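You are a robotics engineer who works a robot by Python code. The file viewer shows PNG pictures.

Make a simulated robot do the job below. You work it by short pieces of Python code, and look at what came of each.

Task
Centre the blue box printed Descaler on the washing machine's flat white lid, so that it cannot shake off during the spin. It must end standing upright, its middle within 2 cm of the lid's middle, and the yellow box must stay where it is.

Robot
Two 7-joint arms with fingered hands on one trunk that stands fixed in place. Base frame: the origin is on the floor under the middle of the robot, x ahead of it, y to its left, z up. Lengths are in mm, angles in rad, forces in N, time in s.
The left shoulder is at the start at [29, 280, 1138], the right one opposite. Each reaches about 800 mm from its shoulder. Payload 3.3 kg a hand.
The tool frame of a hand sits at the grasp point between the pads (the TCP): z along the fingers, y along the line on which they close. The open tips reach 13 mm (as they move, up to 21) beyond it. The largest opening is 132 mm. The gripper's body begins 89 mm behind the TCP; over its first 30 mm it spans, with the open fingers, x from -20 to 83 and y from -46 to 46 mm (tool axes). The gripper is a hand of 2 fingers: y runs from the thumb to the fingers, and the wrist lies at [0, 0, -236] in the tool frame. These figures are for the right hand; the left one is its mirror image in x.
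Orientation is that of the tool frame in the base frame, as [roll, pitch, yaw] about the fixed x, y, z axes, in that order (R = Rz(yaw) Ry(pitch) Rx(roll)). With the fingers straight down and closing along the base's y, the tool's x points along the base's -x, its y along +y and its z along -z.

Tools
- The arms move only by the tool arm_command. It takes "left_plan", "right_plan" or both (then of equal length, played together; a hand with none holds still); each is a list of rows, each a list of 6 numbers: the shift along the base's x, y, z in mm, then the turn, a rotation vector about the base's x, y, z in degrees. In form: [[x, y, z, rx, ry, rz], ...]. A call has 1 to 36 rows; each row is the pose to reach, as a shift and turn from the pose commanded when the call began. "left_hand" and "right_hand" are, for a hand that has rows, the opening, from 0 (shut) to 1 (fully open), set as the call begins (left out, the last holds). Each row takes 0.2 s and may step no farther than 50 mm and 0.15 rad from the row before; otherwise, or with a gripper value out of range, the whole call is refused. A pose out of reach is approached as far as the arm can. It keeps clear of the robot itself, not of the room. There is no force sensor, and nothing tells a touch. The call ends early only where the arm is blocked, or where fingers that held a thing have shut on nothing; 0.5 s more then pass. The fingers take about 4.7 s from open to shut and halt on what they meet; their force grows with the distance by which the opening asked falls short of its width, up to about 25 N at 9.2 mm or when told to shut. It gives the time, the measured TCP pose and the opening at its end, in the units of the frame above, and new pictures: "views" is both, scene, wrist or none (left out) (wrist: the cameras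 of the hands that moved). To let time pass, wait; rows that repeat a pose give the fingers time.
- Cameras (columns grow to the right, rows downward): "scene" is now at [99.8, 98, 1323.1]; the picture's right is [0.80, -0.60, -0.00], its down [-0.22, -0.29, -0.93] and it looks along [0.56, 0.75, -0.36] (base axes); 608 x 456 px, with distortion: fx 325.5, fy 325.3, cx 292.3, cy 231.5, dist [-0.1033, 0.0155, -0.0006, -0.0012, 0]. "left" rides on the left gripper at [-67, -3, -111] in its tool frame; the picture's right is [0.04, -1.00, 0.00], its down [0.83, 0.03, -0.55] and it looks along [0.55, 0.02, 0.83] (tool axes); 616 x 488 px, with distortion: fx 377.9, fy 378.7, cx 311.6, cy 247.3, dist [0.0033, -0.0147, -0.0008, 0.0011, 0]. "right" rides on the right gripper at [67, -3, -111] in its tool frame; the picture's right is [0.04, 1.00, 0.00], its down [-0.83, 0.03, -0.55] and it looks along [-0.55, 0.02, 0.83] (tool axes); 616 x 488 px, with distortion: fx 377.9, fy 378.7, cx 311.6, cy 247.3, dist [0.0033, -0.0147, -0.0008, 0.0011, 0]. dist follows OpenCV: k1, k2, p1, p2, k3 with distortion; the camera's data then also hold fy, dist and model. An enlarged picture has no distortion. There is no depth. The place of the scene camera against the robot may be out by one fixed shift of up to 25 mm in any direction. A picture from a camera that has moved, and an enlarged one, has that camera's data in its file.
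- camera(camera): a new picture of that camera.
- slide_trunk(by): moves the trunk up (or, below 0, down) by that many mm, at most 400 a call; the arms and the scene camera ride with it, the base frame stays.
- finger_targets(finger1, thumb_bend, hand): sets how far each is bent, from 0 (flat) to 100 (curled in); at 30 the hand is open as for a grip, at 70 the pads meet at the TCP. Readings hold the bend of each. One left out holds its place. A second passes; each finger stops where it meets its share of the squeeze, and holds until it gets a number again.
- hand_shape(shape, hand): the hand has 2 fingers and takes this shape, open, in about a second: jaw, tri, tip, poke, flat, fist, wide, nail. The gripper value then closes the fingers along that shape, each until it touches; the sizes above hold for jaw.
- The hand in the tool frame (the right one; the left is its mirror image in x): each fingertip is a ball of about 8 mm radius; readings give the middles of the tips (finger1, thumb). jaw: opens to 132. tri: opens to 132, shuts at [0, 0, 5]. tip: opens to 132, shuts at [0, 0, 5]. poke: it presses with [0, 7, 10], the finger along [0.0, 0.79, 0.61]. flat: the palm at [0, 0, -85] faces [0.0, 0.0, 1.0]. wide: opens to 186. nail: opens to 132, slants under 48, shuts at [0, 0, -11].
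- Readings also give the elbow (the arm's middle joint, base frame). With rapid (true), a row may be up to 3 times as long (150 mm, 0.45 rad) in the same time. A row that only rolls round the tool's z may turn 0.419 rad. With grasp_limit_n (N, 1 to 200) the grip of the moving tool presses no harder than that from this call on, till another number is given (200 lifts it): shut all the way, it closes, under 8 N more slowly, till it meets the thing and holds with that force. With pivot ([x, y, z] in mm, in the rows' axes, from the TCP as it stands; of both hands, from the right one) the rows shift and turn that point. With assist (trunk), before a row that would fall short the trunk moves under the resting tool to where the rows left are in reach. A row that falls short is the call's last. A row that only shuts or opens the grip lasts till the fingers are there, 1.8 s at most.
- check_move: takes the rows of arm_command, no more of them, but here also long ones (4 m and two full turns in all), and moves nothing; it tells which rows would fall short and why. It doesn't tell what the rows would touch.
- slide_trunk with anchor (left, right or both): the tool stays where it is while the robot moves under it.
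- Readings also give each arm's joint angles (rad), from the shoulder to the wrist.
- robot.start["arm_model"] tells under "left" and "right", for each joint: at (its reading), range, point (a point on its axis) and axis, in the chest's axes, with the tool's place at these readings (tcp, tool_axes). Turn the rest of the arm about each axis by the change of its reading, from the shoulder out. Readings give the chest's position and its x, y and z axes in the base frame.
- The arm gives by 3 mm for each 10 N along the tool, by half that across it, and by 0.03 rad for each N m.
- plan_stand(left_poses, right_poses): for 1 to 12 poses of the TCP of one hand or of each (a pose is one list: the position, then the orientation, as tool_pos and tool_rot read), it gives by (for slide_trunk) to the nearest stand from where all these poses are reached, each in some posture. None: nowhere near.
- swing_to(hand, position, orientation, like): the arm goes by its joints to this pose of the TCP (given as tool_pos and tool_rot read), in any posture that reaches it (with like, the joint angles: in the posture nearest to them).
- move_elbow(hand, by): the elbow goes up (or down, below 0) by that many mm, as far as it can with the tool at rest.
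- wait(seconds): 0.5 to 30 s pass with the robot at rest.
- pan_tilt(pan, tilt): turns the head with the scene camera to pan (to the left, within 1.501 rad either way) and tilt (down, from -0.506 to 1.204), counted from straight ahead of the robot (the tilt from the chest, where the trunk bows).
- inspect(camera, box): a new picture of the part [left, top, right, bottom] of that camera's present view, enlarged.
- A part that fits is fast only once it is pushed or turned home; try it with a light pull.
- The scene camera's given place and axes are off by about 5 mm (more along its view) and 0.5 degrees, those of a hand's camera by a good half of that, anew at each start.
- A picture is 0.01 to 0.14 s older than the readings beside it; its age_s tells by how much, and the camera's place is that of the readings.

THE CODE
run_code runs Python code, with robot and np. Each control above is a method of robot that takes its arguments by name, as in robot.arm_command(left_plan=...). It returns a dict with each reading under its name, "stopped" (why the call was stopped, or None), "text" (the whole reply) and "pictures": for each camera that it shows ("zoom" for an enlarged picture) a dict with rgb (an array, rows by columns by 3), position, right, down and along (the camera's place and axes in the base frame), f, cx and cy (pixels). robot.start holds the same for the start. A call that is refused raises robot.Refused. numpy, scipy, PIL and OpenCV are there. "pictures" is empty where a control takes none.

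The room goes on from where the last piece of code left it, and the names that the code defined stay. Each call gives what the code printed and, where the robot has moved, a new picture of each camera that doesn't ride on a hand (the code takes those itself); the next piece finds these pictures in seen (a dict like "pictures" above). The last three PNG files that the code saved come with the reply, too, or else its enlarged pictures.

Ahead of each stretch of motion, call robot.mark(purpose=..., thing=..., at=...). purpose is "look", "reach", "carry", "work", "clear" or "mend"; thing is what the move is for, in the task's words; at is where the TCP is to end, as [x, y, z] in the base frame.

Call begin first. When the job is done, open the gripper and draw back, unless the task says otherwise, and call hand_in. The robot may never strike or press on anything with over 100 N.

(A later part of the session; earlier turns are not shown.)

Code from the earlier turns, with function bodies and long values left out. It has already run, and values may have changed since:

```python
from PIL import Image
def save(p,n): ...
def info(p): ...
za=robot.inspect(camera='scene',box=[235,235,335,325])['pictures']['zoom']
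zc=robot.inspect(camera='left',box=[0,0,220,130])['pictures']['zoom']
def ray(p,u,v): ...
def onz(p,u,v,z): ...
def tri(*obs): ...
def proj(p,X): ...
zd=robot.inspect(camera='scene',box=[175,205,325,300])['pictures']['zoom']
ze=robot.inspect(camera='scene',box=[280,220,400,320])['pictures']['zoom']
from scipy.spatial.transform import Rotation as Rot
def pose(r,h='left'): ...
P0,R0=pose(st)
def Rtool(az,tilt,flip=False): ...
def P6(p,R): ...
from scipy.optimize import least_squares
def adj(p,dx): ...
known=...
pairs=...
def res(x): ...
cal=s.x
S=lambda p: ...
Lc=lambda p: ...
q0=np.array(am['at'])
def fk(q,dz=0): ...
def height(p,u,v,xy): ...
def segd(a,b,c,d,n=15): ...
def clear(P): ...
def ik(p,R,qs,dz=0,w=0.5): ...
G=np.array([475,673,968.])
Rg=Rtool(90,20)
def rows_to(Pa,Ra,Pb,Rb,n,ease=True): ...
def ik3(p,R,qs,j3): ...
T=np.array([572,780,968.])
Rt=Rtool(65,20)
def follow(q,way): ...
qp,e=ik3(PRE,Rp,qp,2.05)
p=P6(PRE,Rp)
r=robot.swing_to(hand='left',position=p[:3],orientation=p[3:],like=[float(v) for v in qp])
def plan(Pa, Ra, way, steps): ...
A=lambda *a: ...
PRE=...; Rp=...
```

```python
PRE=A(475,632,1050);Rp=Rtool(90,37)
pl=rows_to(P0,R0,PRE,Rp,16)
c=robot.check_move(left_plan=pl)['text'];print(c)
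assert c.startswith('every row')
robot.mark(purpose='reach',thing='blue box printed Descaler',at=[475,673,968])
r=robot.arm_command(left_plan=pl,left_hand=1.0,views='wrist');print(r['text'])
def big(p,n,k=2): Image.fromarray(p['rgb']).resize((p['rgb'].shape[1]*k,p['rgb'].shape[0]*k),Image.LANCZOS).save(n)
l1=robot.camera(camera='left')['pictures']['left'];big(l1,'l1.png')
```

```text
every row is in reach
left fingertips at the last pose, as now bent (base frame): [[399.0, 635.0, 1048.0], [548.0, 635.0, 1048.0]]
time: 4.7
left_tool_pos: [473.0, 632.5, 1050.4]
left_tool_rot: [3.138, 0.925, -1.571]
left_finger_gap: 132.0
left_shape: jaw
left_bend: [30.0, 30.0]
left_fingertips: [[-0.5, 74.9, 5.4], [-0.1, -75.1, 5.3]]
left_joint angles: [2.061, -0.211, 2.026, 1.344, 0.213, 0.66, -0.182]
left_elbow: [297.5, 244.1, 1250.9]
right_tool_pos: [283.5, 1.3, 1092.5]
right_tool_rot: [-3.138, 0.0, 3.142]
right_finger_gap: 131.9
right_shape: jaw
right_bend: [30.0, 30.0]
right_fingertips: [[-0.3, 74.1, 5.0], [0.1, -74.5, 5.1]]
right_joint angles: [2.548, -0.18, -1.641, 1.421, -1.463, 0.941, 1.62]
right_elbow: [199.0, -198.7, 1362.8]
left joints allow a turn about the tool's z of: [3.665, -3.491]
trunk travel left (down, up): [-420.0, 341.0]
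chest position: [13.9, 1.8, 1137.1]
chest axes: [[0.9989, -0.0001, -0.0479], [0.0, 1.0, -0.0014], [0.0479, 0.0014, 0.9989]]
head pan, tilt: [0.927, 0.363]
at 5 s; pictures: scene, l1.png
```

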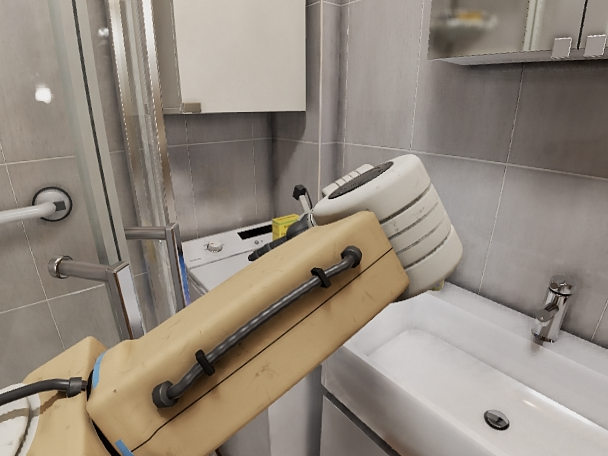

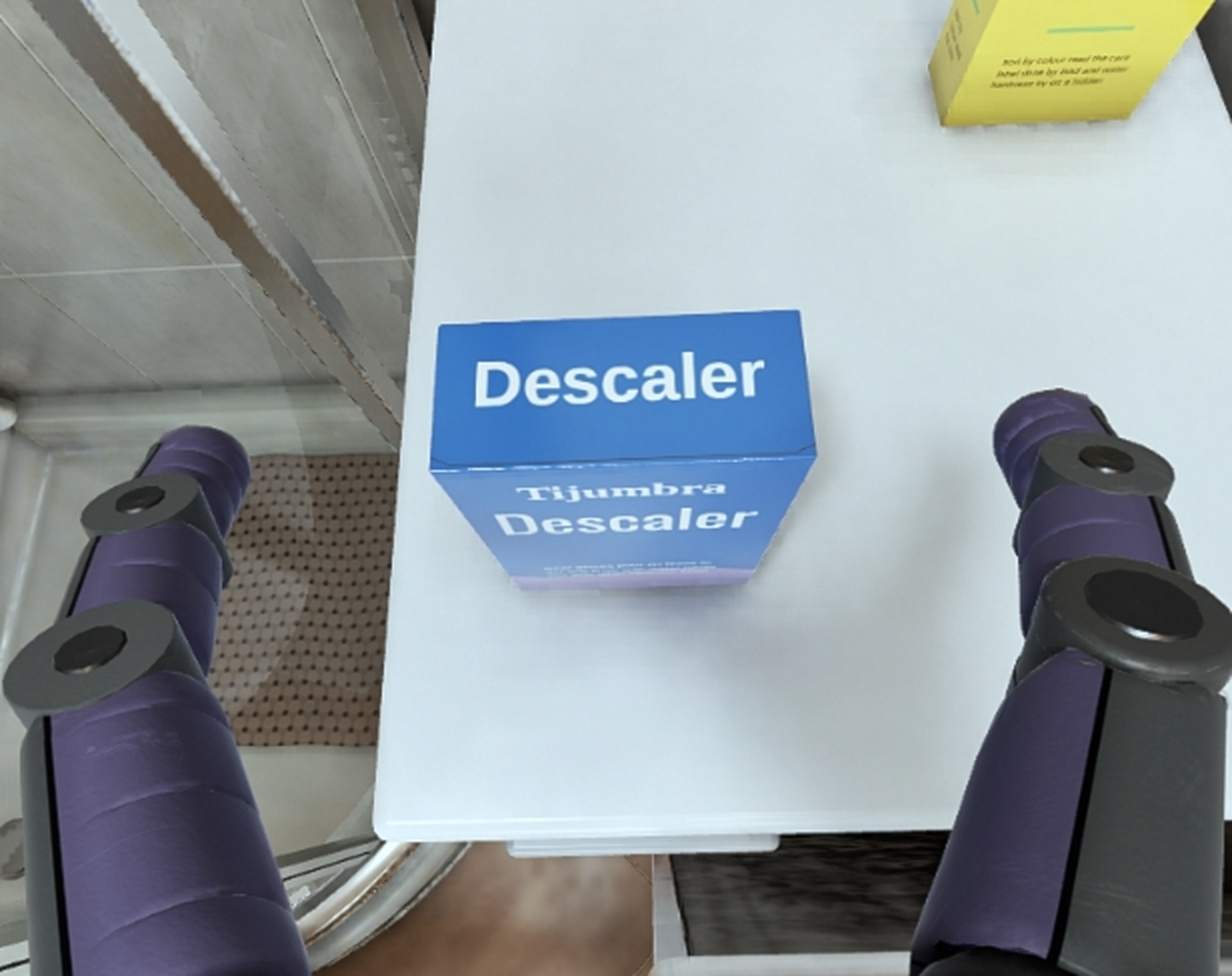

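```python
def adjc(p,dx):
    B=np.c_[p['right'],p['down'],p['along']];return adj(p,np.r_[B@dx[:3],B@dx[3:6]])
h=lambda u,v:((u-.5)/2,(v-.5)/2)
def corner(b,sx,sy,sz):
    cx,cy,z,w,d,hh,a=b;c,s=np.cos(np.radians(a)),np.sin(np.radians(a))
    return A(cx+c*sx*w/2-s*sy*d/2,cy+s*sx*w/2+c*sy*d/2,z+sz*hh)
obs=[((-1,-1,1),l1,h(430,472)),((1,-1,1),l1,h(817,456)),((-1,1,1),l1,h(439,325)),((1,1,1),l1,h(799,310)),((-1,-1,0),l1,h(521,590)),((1,-1,0),l1,h(747,584)),((-1,-1,0),zc,(169,93))]
obs_s=[((-1,-1,0),za,(202,411)),((1,-1,0),za,(353,345)),((-1,1,0),za,(158,371)),((-1,-1,1),za,(193,165)),((1,-1,1),za,(351,109)),((-1,1,1),za,(145,132)),((1,1,1),za,(303,83))]
def ang(p,uv,X,sig=0.002):
    o,d=ray(p,*uv);v=X-o;return list(np.cross(v/np.linalg.norm(v),d)/sig)
def res2(x):
    cs,cl,b,Y=x[:6],x[6:12],x[12:19],x[19:21]
    out=list(cs[:3]/15)+list(cs[3:]/.4)+list(cl[:3]/2.5)+list(cl[3:]/.3)
    for X,p,uv in known: out+=ang(adj(p,cs),uv,np.array(X),0.004)
    for c,p,uv in obs: out+=ang(adjc(p,cl),uv,corner(b,*c))
    for c,p,uv in obs_s: out+=ang(adj(p,cs),uv,corner(b,*c),0.001)
    Yp=A(*Y,b[2]);out+=ang(adj(za,cs),(390,95),Yp,.001)+ang(adjc(l1,cl),h(1129,119),Yp)
    for a,bb,hh in pairs[1:4]:
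        o1,d1=ray(adj(a[0],cs),*a[1:]);o2,d2=ray(adjc(bb[0],cl),*bb[1:]);n=np.cross(d1,d2);out.append((o2-o1)@n/np.linalg.norm(n)/2)
    return np.array(out)
s=least_squares(res2,np.r_[cal[:6],np.zeros(6),475,673,879,89,41,130,0,717,873]);x=s.x;print(x,np.abs(s.fun).max())
S=lambda p:adj(p,x[:6]);Lc=lambda p:adjc(p,x[6:12]);box=x[12:19].copy();zl=box[2]
for n,uv in [('left',(436,5)),('left',(405,420)),('left',(374,815)),('front',(400,841)),('front',(940,831)),('right',(1198,34)),('right',(1231,121))]:print(n,onz(Lc(l1),*h(*uv),zl-4))
for uv in [(942,126),(1129,119),(929,66)]:print('yellow',onz(Lc(l1),*h(*uv),zl))
for uv in [(80,290),(200,257),(390,200)]:print('back',onz(S(zd),*uv,zl))
for uv in [(150,120),(300,194),(490,290)]:print('right',onz(S(ze),*uv,zl))
zz=S(zd);big(zd,'zd2.png')
```

```text
[  2.41   4.22  12.27   0.39   0.1   -0.03   1.78  -1.21   0.36   0.14   0.16   0.02 474.08 670.76 881.9   88.65  38.92 128.54   0.31 717.87 872.  ] 1.155433140973934
left [375.56 974.78 877.9 ]
left [377.36 728.31 877.9 ]
left [377.59 571.05 877.9 ]
front [387.77 562.25 877.9 ]
front [579.4  561.79 877.9 ]
right [770.58 930.38 877.9 ]
right [770.26 872.8  877.9 ]
yellow [628.64 872.21 881.9 ]
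yellow [718.04 872.08 881.9 ]
yellow [628.48 910.66 881.9 ]
back [389.6  991.58 881.9 ]
back [487.29 988.4  881.9 ]
back [670.82 991.37 881.9 ]
right [766.81 909.47 881.9 ]
right [767.39 744.38 881.9 ]
right [765.75 578.72 881.9 ]
at 5 s; pictures: zd2.png
```

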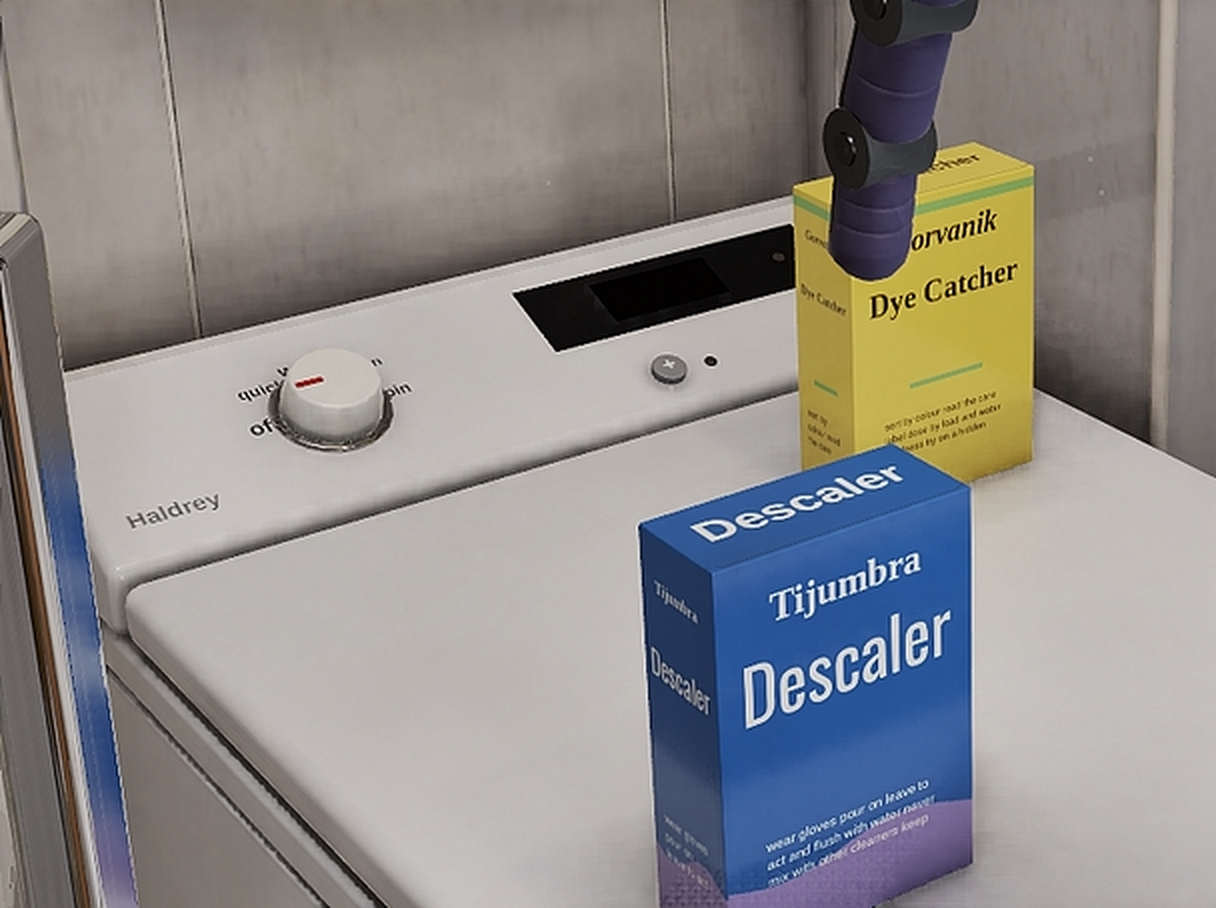

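```python
Pc,Rc=pose(r)
G=A(474,671,970);Rg=Rtool(90,20);T=A(574,780,970);Rt=Rtool(66,20)
c=robot.check_move(left_plan=plan(Pc,Rc,[(G,Rg),(G+[0,0,25],Rg),(T+[0,0,25],Rt),(T,Rt)],[6,2,6,2]))['text'];print(c)
assert c.startswith('every row')
robot.mark(purpose='reach',thing='blue box printed Descaler',at=[474,671,970])
r=robot.arm_command(left_plan=rows_to(Pc,Rc,G,Rg,7),views='wrist');print(r['text'][:420])
l2=r['pictures']['left'];save(l2,'l2.png')
Pc,Rc=pose(r)
assert r['stopped'] is None and np.linalg.norm(Pc-G)<4
r=robot.arm_command(left_plan=[[0,0,0,0,0,0]],left_hand=0.0,grasp_limit_n=15,views='wrist');print(r['text'])
l3=robot.camera(camera='left')['pictures']['left'];big(l3,'l3.png')
```

```text
every row is in reach
left fingertips at the last pose, as now bent (base frame): [[508.0, 813.0, 968.0], [644.0, 752.0, 969.0]]
time: 6.4
left_tool_pos: [474.9, 669.8, 969.9]
left_tool_rot: [-3.137, 1.217, -1.572]
left_finger_gap: 132.0
left_shape: jaw
left_bend: [30.0, 30.0]
left_fingertips: [[-0.5, 74.9, 5.4], [-0.1, -75.1, 5.3]]
left_joint angles: [1.676, -0.232, 1.979, 1.328, -0.052, 0.471, 0.014]
left_elbow: [320.4, 237.7, 1144.0]
right_tool_pos: [283.6, 1.5, 1092.5]
right_tool_rot: [-3.138, 0.0, 3.142]
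right_finger_gap: 131.9
right_shap
time: 9.2
left_tool_pos: [475.0, 669.8, 969.6]
left_tool_rot: [-3.138, 1.218, -1.576]
left_finger_gap: 81.5
left_shape: jaw
left_bend: [47.0, 44.0]
left_fingertips: [[-0.2, 45.7, 5.9], [0.2, -53.0, 5.0]]
left_joint angles: [1.676, -0.23, 1.979, 1.326, -0.052, 0.471, 0.014]
left_elbow: [320.4, 237.7, 1144.0]
right_tool_pos: [283.7, 1.4, 1092.5]
right_tool_rot: [-3.138, 0.0, 3.142]
right_finger_gap: 131.9
right_shape: jaw
right_bend: [30.0, 30.0]
right_fingertips: [[-0.3, 74.1, 5.0], [0.1, -74.5, 5.1]]
right_joint angles: [2.548, -0.18, -1.641, 1.421, -1.463, 0.941, 1.62]
right_elbow: [194.4, -199.4, 1364.8]
left joints allow a turn about the tool's z of: [4.189, -3.316]
trunk travel left (down, up): [-420.0, 341.0]
chest position: [14.2, 1.8, 1137.1]
chest axes: [[0.9988, -0.0001, -0.0481], [0.0, 1.0, -0.0015], [0.0481, 0.0015, 0.9988]]
head pan, tilt: [0.927, 0.363]
at 9 s; pictures: scene, l2.png, l3.png
```

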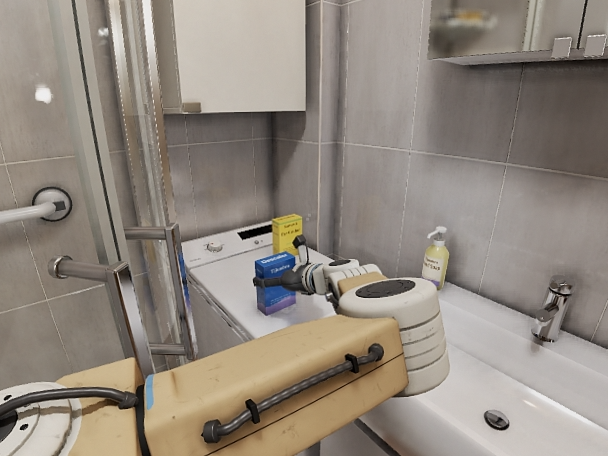

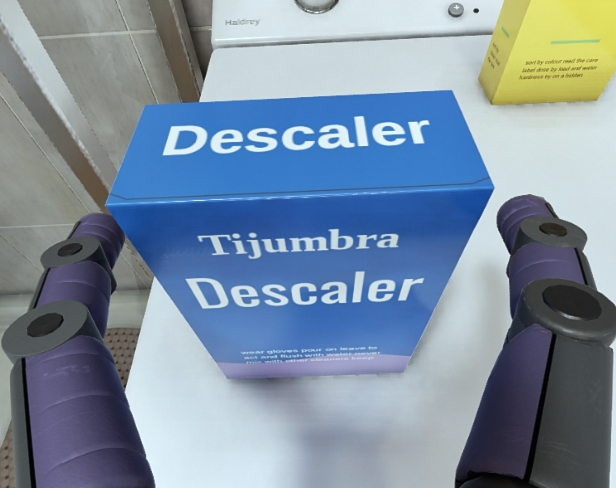

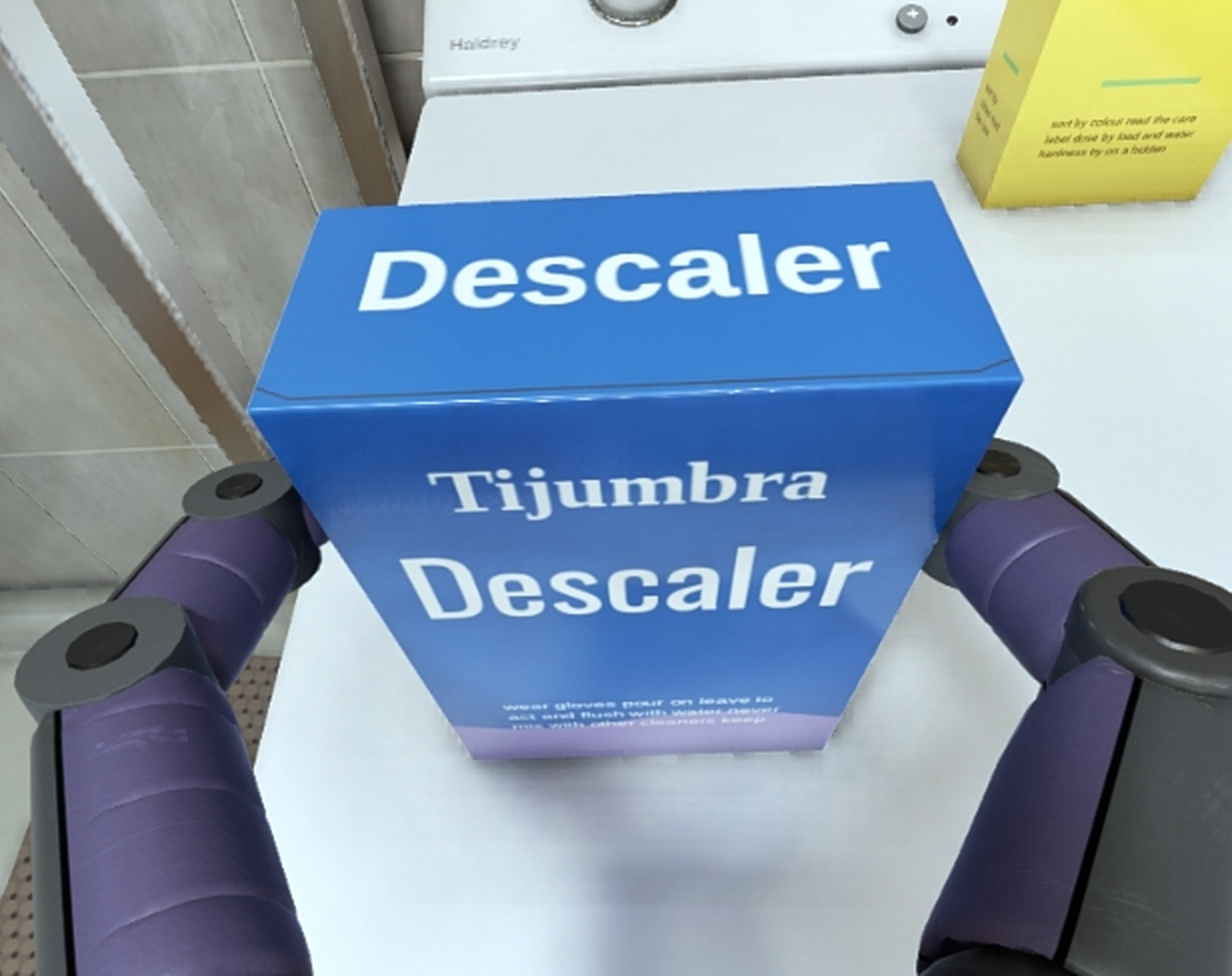

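```python
obs+=[((-1,-1,1),l2,(106,204)),((1,-1,1),l2,(494,188)),((-1,1,1),l2,(144,105)),((1,1,1),l2,(451,90)),((-1,-1,0),l2,(227,378)),((1,-1,0),l2,(404,373))]
def res3(x):
    cl=x[6:12];Yp=A(*x[19:21],x[14])
    return np.r_[res2(x),ang(adjc(l3,cl),h(1196,199),Yp)]
s=least_squares(res3,x);x=s.x;print(x,np.abs(s.fun).max())
box=x[12:19].copy();zl=box[2]
for n,uv in [('left',(436,5)),('left',(405,420)),('left',(374,815)),('front',(400,841)),('front',(940,831)),('right',(1198,34)),('right',(1231,121))]:print(n,onz(Lc(l1),*h(*uv),zl-4))
for uv in [(450,95),(700,83),(970,69)]:print('back',onz(Lc(l3),*h(*uv),zl-2))
for uv in [(160,578),(400,510),(780,400)]:print('back s',onz(S(zd),*h(*uv),zl-1.5))
def fitbox(p,ob,b0):
    def f(v):
        R=Rot.from_rotvec(np.radians(v[3:])).as_matrix();o=[]
        for c,uv in ob:o+=ang(p,uv,v[:3]+R@A(c[0]*box[3]/2,c[1]*box[4]/2,(c[2]-.5)*box[5]))
        return o
    s=least_squares(f,b0);return s.x,np.abs(s.fun).max()
b3=fitbox(Lc(l3),[((-1,-1,1),h(247,410)),((1,-1,1),h(1023,379)),((-1,1,1),h(321,211)),((1,1,1),h(933,180)),((-1,-1,0),h(474,759)),((1,-1,0),h(824,749))],A(478,671,946,0,0,0));print(b3)
Pc,Rc=pose(r);q=np.array(r['left_joint angles'])
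for az in (62,66,70):
    qq,e,cl=follow(q,[(Pc,Rc),(T+[0,0,20],Rtool(az,20)),(T,Rtool(az,20))]);print(az,qq,fk(qq)[0][3:6].round(),e,cl)
```

```text
[  1.62   4.65  12.55   0.39   0.14  -0.14   1.79  -1.     0.29   0.08   0.13   0.13 474.06 670.3  882.03  88.6   38.98 128.42   0.01 717.87 870.49] 1.195199299083658
left [376.05 973.84 878.03]
left [377.34 727.86 878.03]
left [377.25 570.69 878.03]
front [387.42 561.87 878.03]
front [578.97 561.11 878.03]
right [770.02 928.41 878.03]
right [769.67 871.04 878.03]
back [390.37 995.92 880.03]
back [521.27 994.72 880.03]
back [661.34 995.3  880.03]
back s [391.77 996.27 880.53]
back s [490.75 994.55 880.53]
back s [673.11 993.57 880.53]
(array([478.38, 670.02, 945.66,  -0.16,  -0.3 ,  -0.62]), np.float64(1.3395999367150913))
62 [ 1.57  0.27  1.91  0.74  0.08  0.11 -0.18] [[ 302.  383. 1116.]
 [ 432.  529. 1074.]
 [ 470.  584. 1051.]] 4.6174364759759834e-05 100.87395796197174
66 [ 1.55  0.3   1.92  0.62  0.06  0.26 -0.16] [[ 299.  390. 1112.]
 [ 441.  525. 1072.]
 [ 484.  577. 1051.]] 7.26883941641829e-05 96.93438259260606
70 [ 1.52  0.36  1.94  0.43  0.04  0.45 -0.14] [[ 290.  407. 1103.]
 [ 448.  524. 1069.]
 [ 498.  571. 1051.]] 0.00024618435093874387 86.94510290391031
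at 9 s; pictures: none, as the robot has not moved
```

```python
LID=A(573.4,779.3);yaw=-24.0
off=Rot.from_euler('z',yaw,degrees=True).apply(b3[0][:3]-Pc)
T=A(LID[0]-off[0],LID[1]-off[1],Pc[2]);Pg=Pc.copy();Rgm=Rc.copy();print(T)
D=T-Pc
ss=[0,0.02,0.10,0.24,0.41,0.59,0.75,0.88,0.96,1.0];zs=[8,18,25,28,28,27,24,20,16,12]
pl=[[float(s*D[0]),float(s*D[1]),z,0,0,s*yaw] for s,z in zip(ss,zs)]
c=robot.check_move(left_plan=pl+[[float(D[0]),float(D[1]),-2,0,0,yaw]])['text'];print(c)
assert c.startswith('every row')
robot.mark(purpose='carry',thing='blue box printed Descaler',at=[float(v) for v in T])
r=robot.arm_command(left_plan=pl,views='wrist');print(r['text'])
l4=robot.camera(camera='left')['pictures']['left'];big(l4,'l4.png')
```

```text
[570.22 780.47 969.6 ]
every row is in reach
left fingertips at the last pose, as now bent (base frame): [[530.0, 804.0, 966.0], [619.0, 763.0, 967.0]]
time: 12.4
left_tool_pos: [571.3, 778.3, 983.4]
left_tool_rot: [3.137, 1.224, -1.997]
left_finger_gap: 81.4
left_shape: jaw
left_bend: [47.0, 44.0]
left_fingertips: [[-0.2, 45.7, 5.9], [0.2, -53.0, 5.0]]
left_joint angles: [1.628, 0.225, 1.925, 0.798, 0.061, 0.173, -0.209]
left_elbow: [307.0, 372.5, 1130.0]
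right_tool_pos: [283.6, 1.4, 1092.6]
right_tool_rot: [-3.138, 0.0, 3.142]
right_finger_gap: 131.9
right_shape: jaw
right_bend: [30.0, 30.0]
right_fingertips: [[-0.3, 74.1, 5.0], [0.1, -74.5, 5.1]]
right_joint angles: [2.553, -0.176, -1.641, 1.419, -1.466, 0.946, 1.614]
right_elbow: [197.4, -201.4, 1363.4]
left joints allow a turn about the tool's z of: [6.283, -3.84]
trunk travel left (down, up): [-420.0, 341.0]
chest position: [14.5, 2.5, 1136.1]
chest axes: [[0.9988, -0.0001, -0.0488], [0.0, 1.0, -0.0023], [0.0488, 0.0023, 0.9988]]
head pan, tilt: [0.927, 0.363]
at 12 s; pictures: scene, l4.png
```

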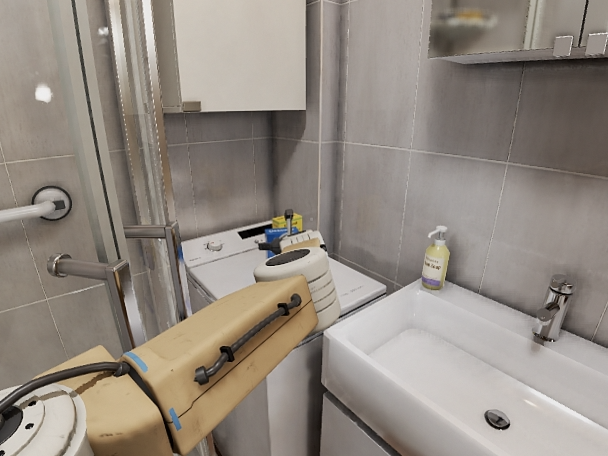

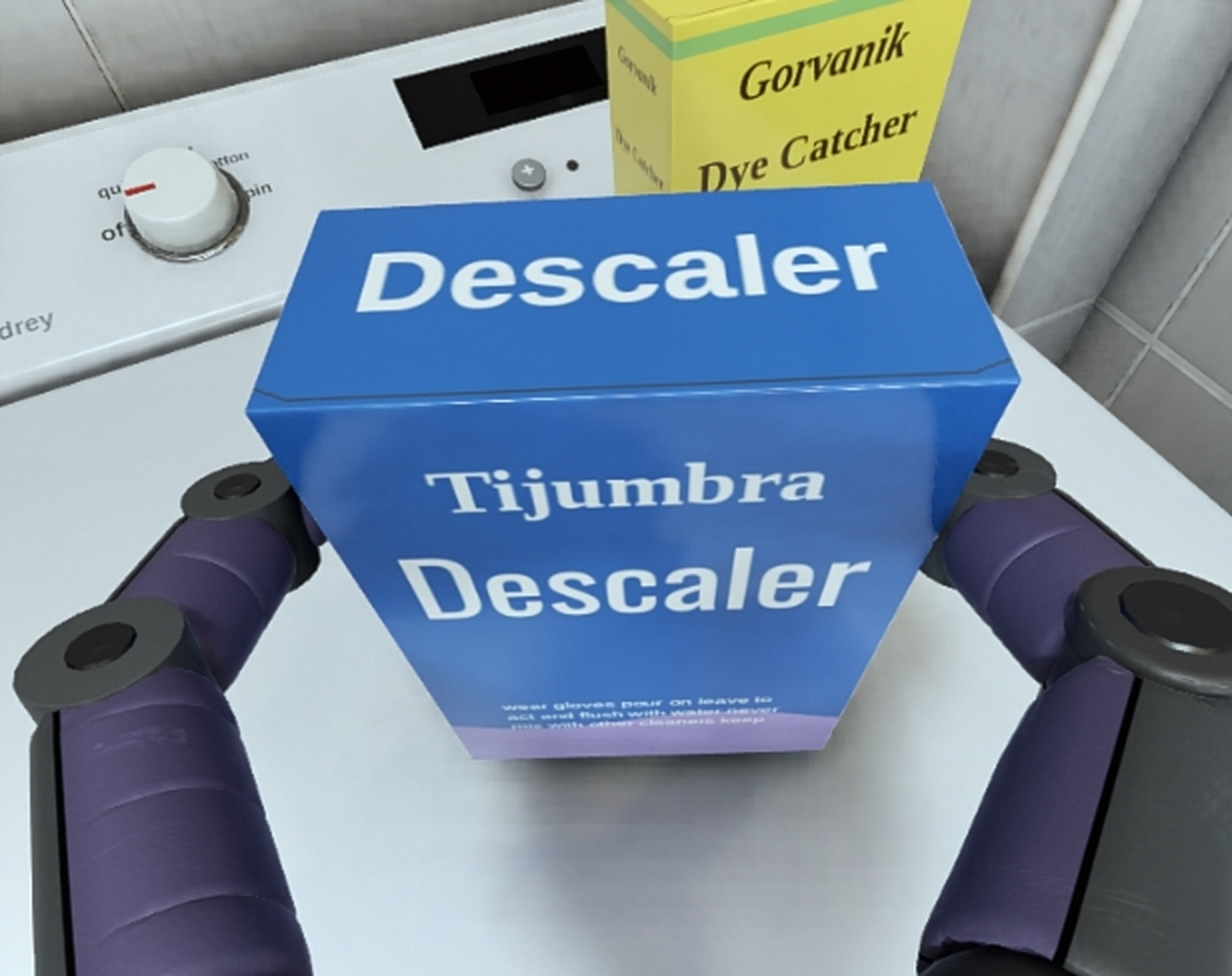

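```python
for uv in [(5,404),(270,321)]:print('back',onz(Lc(l4),*h(*uv),zl-2))
for uv in [(1010,326),(1228,512)]:print('right',onz(Lc(l4),*h(*uv),zl-4))
Pc,Rc=pose(r)
Tt=T+[0,0,-1.0];Rt=Rot.from_euler('z',yaw,degrees=True).as_matrix()@Rgm
robot.mark(purpose='carry',thing='blue box printed Descaler',at=[float(v) for v in Tt])
r=robot.arm_command(left_plan=rows_to(Pc,Rc,Tt,Rt,4),views='wrist');print(r['text'][:330])
l5=robot.camera(camera='left')['pictures']['left'];big(l5,'l5.png')
```

```text
back [401.02 993.86 880.03]
back [504.28 993.77 880.03]
right [770.45 852.84 878.03]
right [770.25 752.39 878.03]
time: 13.6
left_tool_pos: [568.4, 779.9, 969.3]
left_tool_rot: [-3.133, 1.22, -1.992]
left_finger_gap: 81.4
left_shape: jaw
left_bend: [47.0, 44.0]
left_fingertips: [[-0.2, 45.7, 5.9], [0.2, -53.0, 5.0]]
left_joint angles: [1.6, 0.236, 1.934, 0.792, 0.052, 0.148, -0.194]
left_elbow: [305.6, 374.9, 1121.0]
right_tool_pos: [284.9,
at 14 s; pictures: scene, l5.png
```

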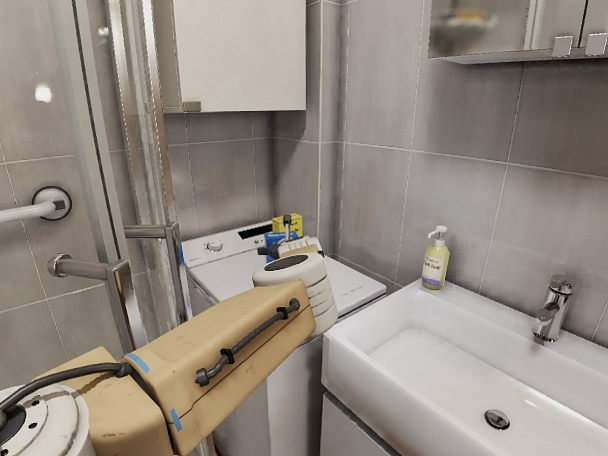

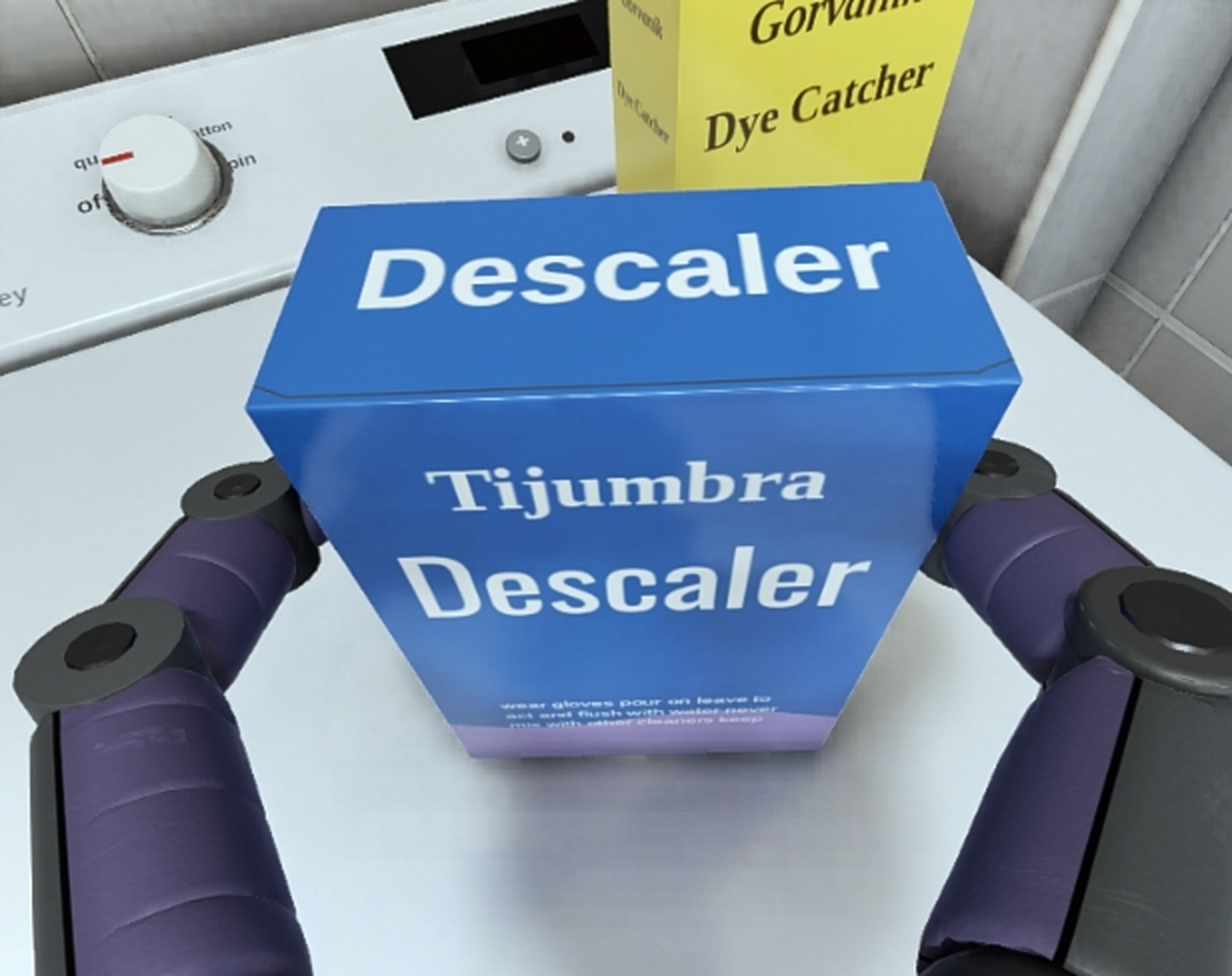

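```python
Pc,Rc=pose(r)
E=Pc+A(-115*np.cos(np.radians(66)),-115*np.sin(np.radians(66)),105);Re=Rtool(66,28)
pl=rows_to(Pc,Rc,E,Re,8)
c=robot.check_move(left_plan=pl)['text'];print(c);assert c.startswith('every row')
robot.mark(purpose='clear',thing='blue box printed Descaler',at=[float(v) for v in E])
r=robot.arm_command(left_plan=[[0,0,0,0,0,0]],left_hand=1.0);print(r['text'][:200])
assert r['left_finger_gap']>120
r=robot.arm_command(left_plan=pl,views='wrist');print(r['text'][:330])
l6=robot.camera(camera='left')['pictures']['left'];big(l6,'l6.png')
```

```text
every row is in reach
left fingertips at the last pose, as now bent (base frame): [[481.0, 701.0, 1070.0], [572.0, 660.0, 1070.0]]
time: 15.0
left_tool_pos: [567.4, 781.1, 968.9]
left_tool_rot: [-3.124, 1.217, -1.985]
left_finger_gap: 131.1
left_shape: jaw
left_bend: [30.0, 30.0]
left_fingertips: [[0.4, 74.5, 5.0], [-0.1, -74.8, 
time: 17.2
left_tool_pos: [520.4, 678.3, 1070.0]
left_tool_rot: [3.138, 1.083, -1.993]
left_finger_gap: 131.2
left_shape: jaw
left_bend: [30.0, 31.0]
left_fingertips: [[0.4, 74.5, 5.0], [-0.3, -73.7, 3.3]]
left_joint angles: [1.984, -0.178, 1.847, 1.456, 0.326, 0.089, -0.389]
left_elbow: [305.5, 256.6, 1232.2]
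right_tool_pos: [2
at 17 s; pictures: scene, l6.png
```

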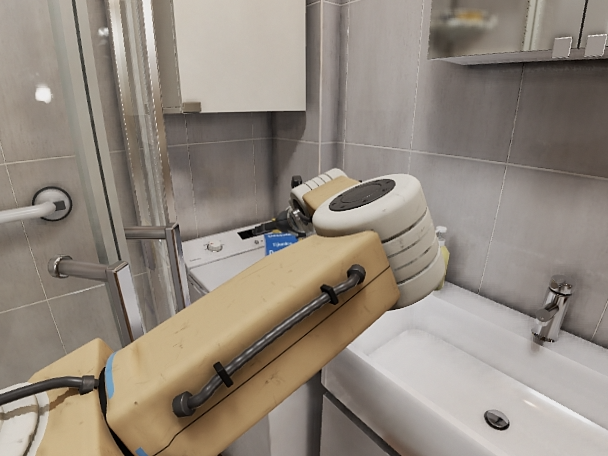

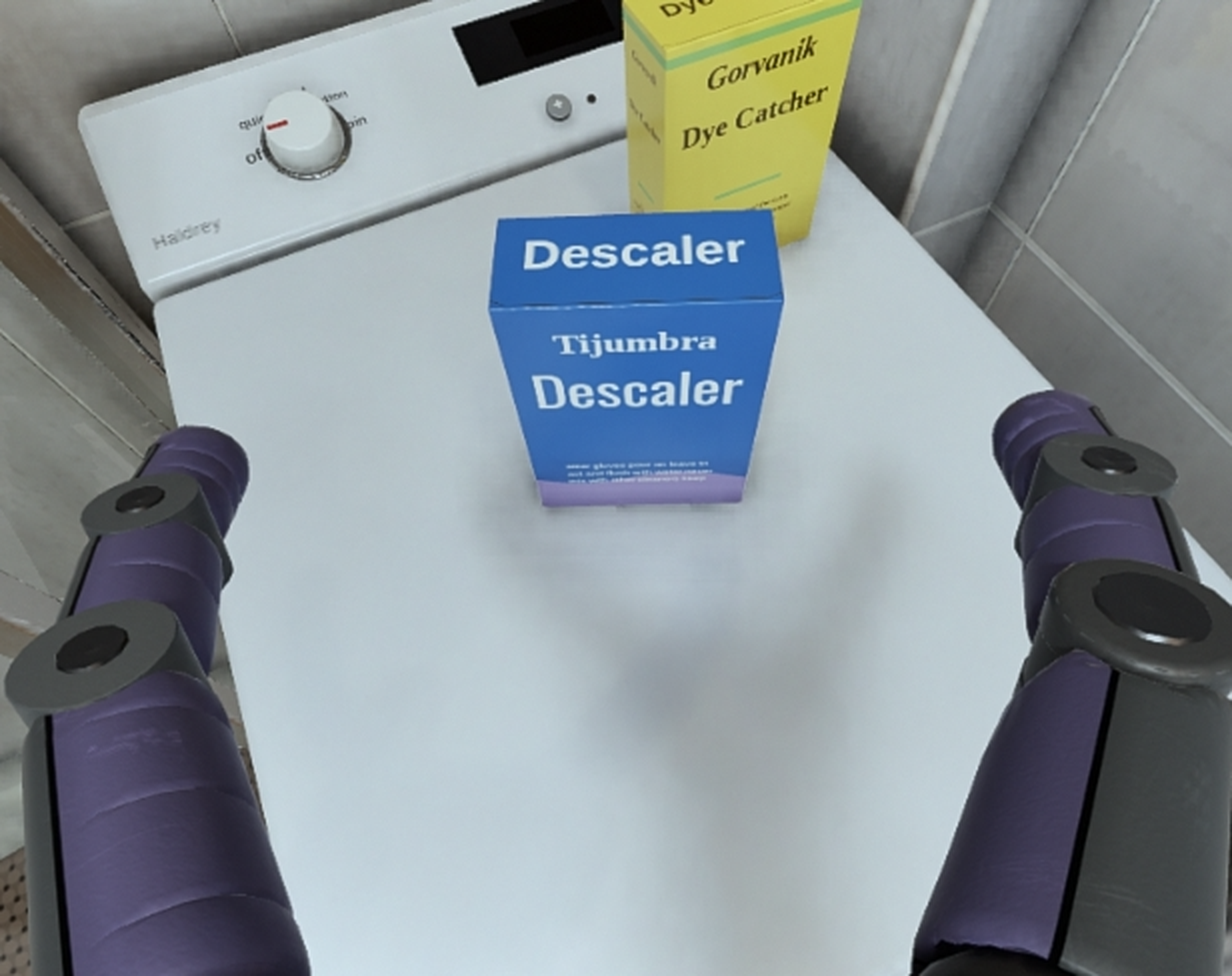

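```python
b6=fitbox(Lc(l6),[((-1,-1,1),h(489,310)),((1,-1,1),h(783,302)),((-1,1,1),h(498,219)),((1,1,1),h(771,210)),((-1,-1,0),h(543,506)),((1,-1,0),h(742,502))],A(573,779,946,0,0,-24));print(b6)
for n,uv in [('left',(160,350)),('left',(262,810)),('right',(835,154)),('right',(1045,382)),('back',(180,294)),('back',(620,148))]:print(n,onz(Lc(l6),*h(*uv),zl-3))
print('yellow',onz(Lc(l6),*h(808,237),zl))
print('off',b6[0][:2]-LID)
```

```text
(array([571.87, 778.7 , 946.76,   0.23,  -0.08, -25.15]), np.float64(0.6491324461663228))
left [376.26 958.84 879.03]
left [376.9  708.99 879.03]
right [770.52 923.6  879.03]
right [769.04 736.   879.03]
back [392.65 994.52 879.03]
back [659.51 989.24 879.03]
yellow [717.81 869.79 882.03]
off [-1.53 -0.6 ]
at 17 s; pictures: none, as the robot has not moved
```

Request:
hand_in()

```text
Handed in.
```

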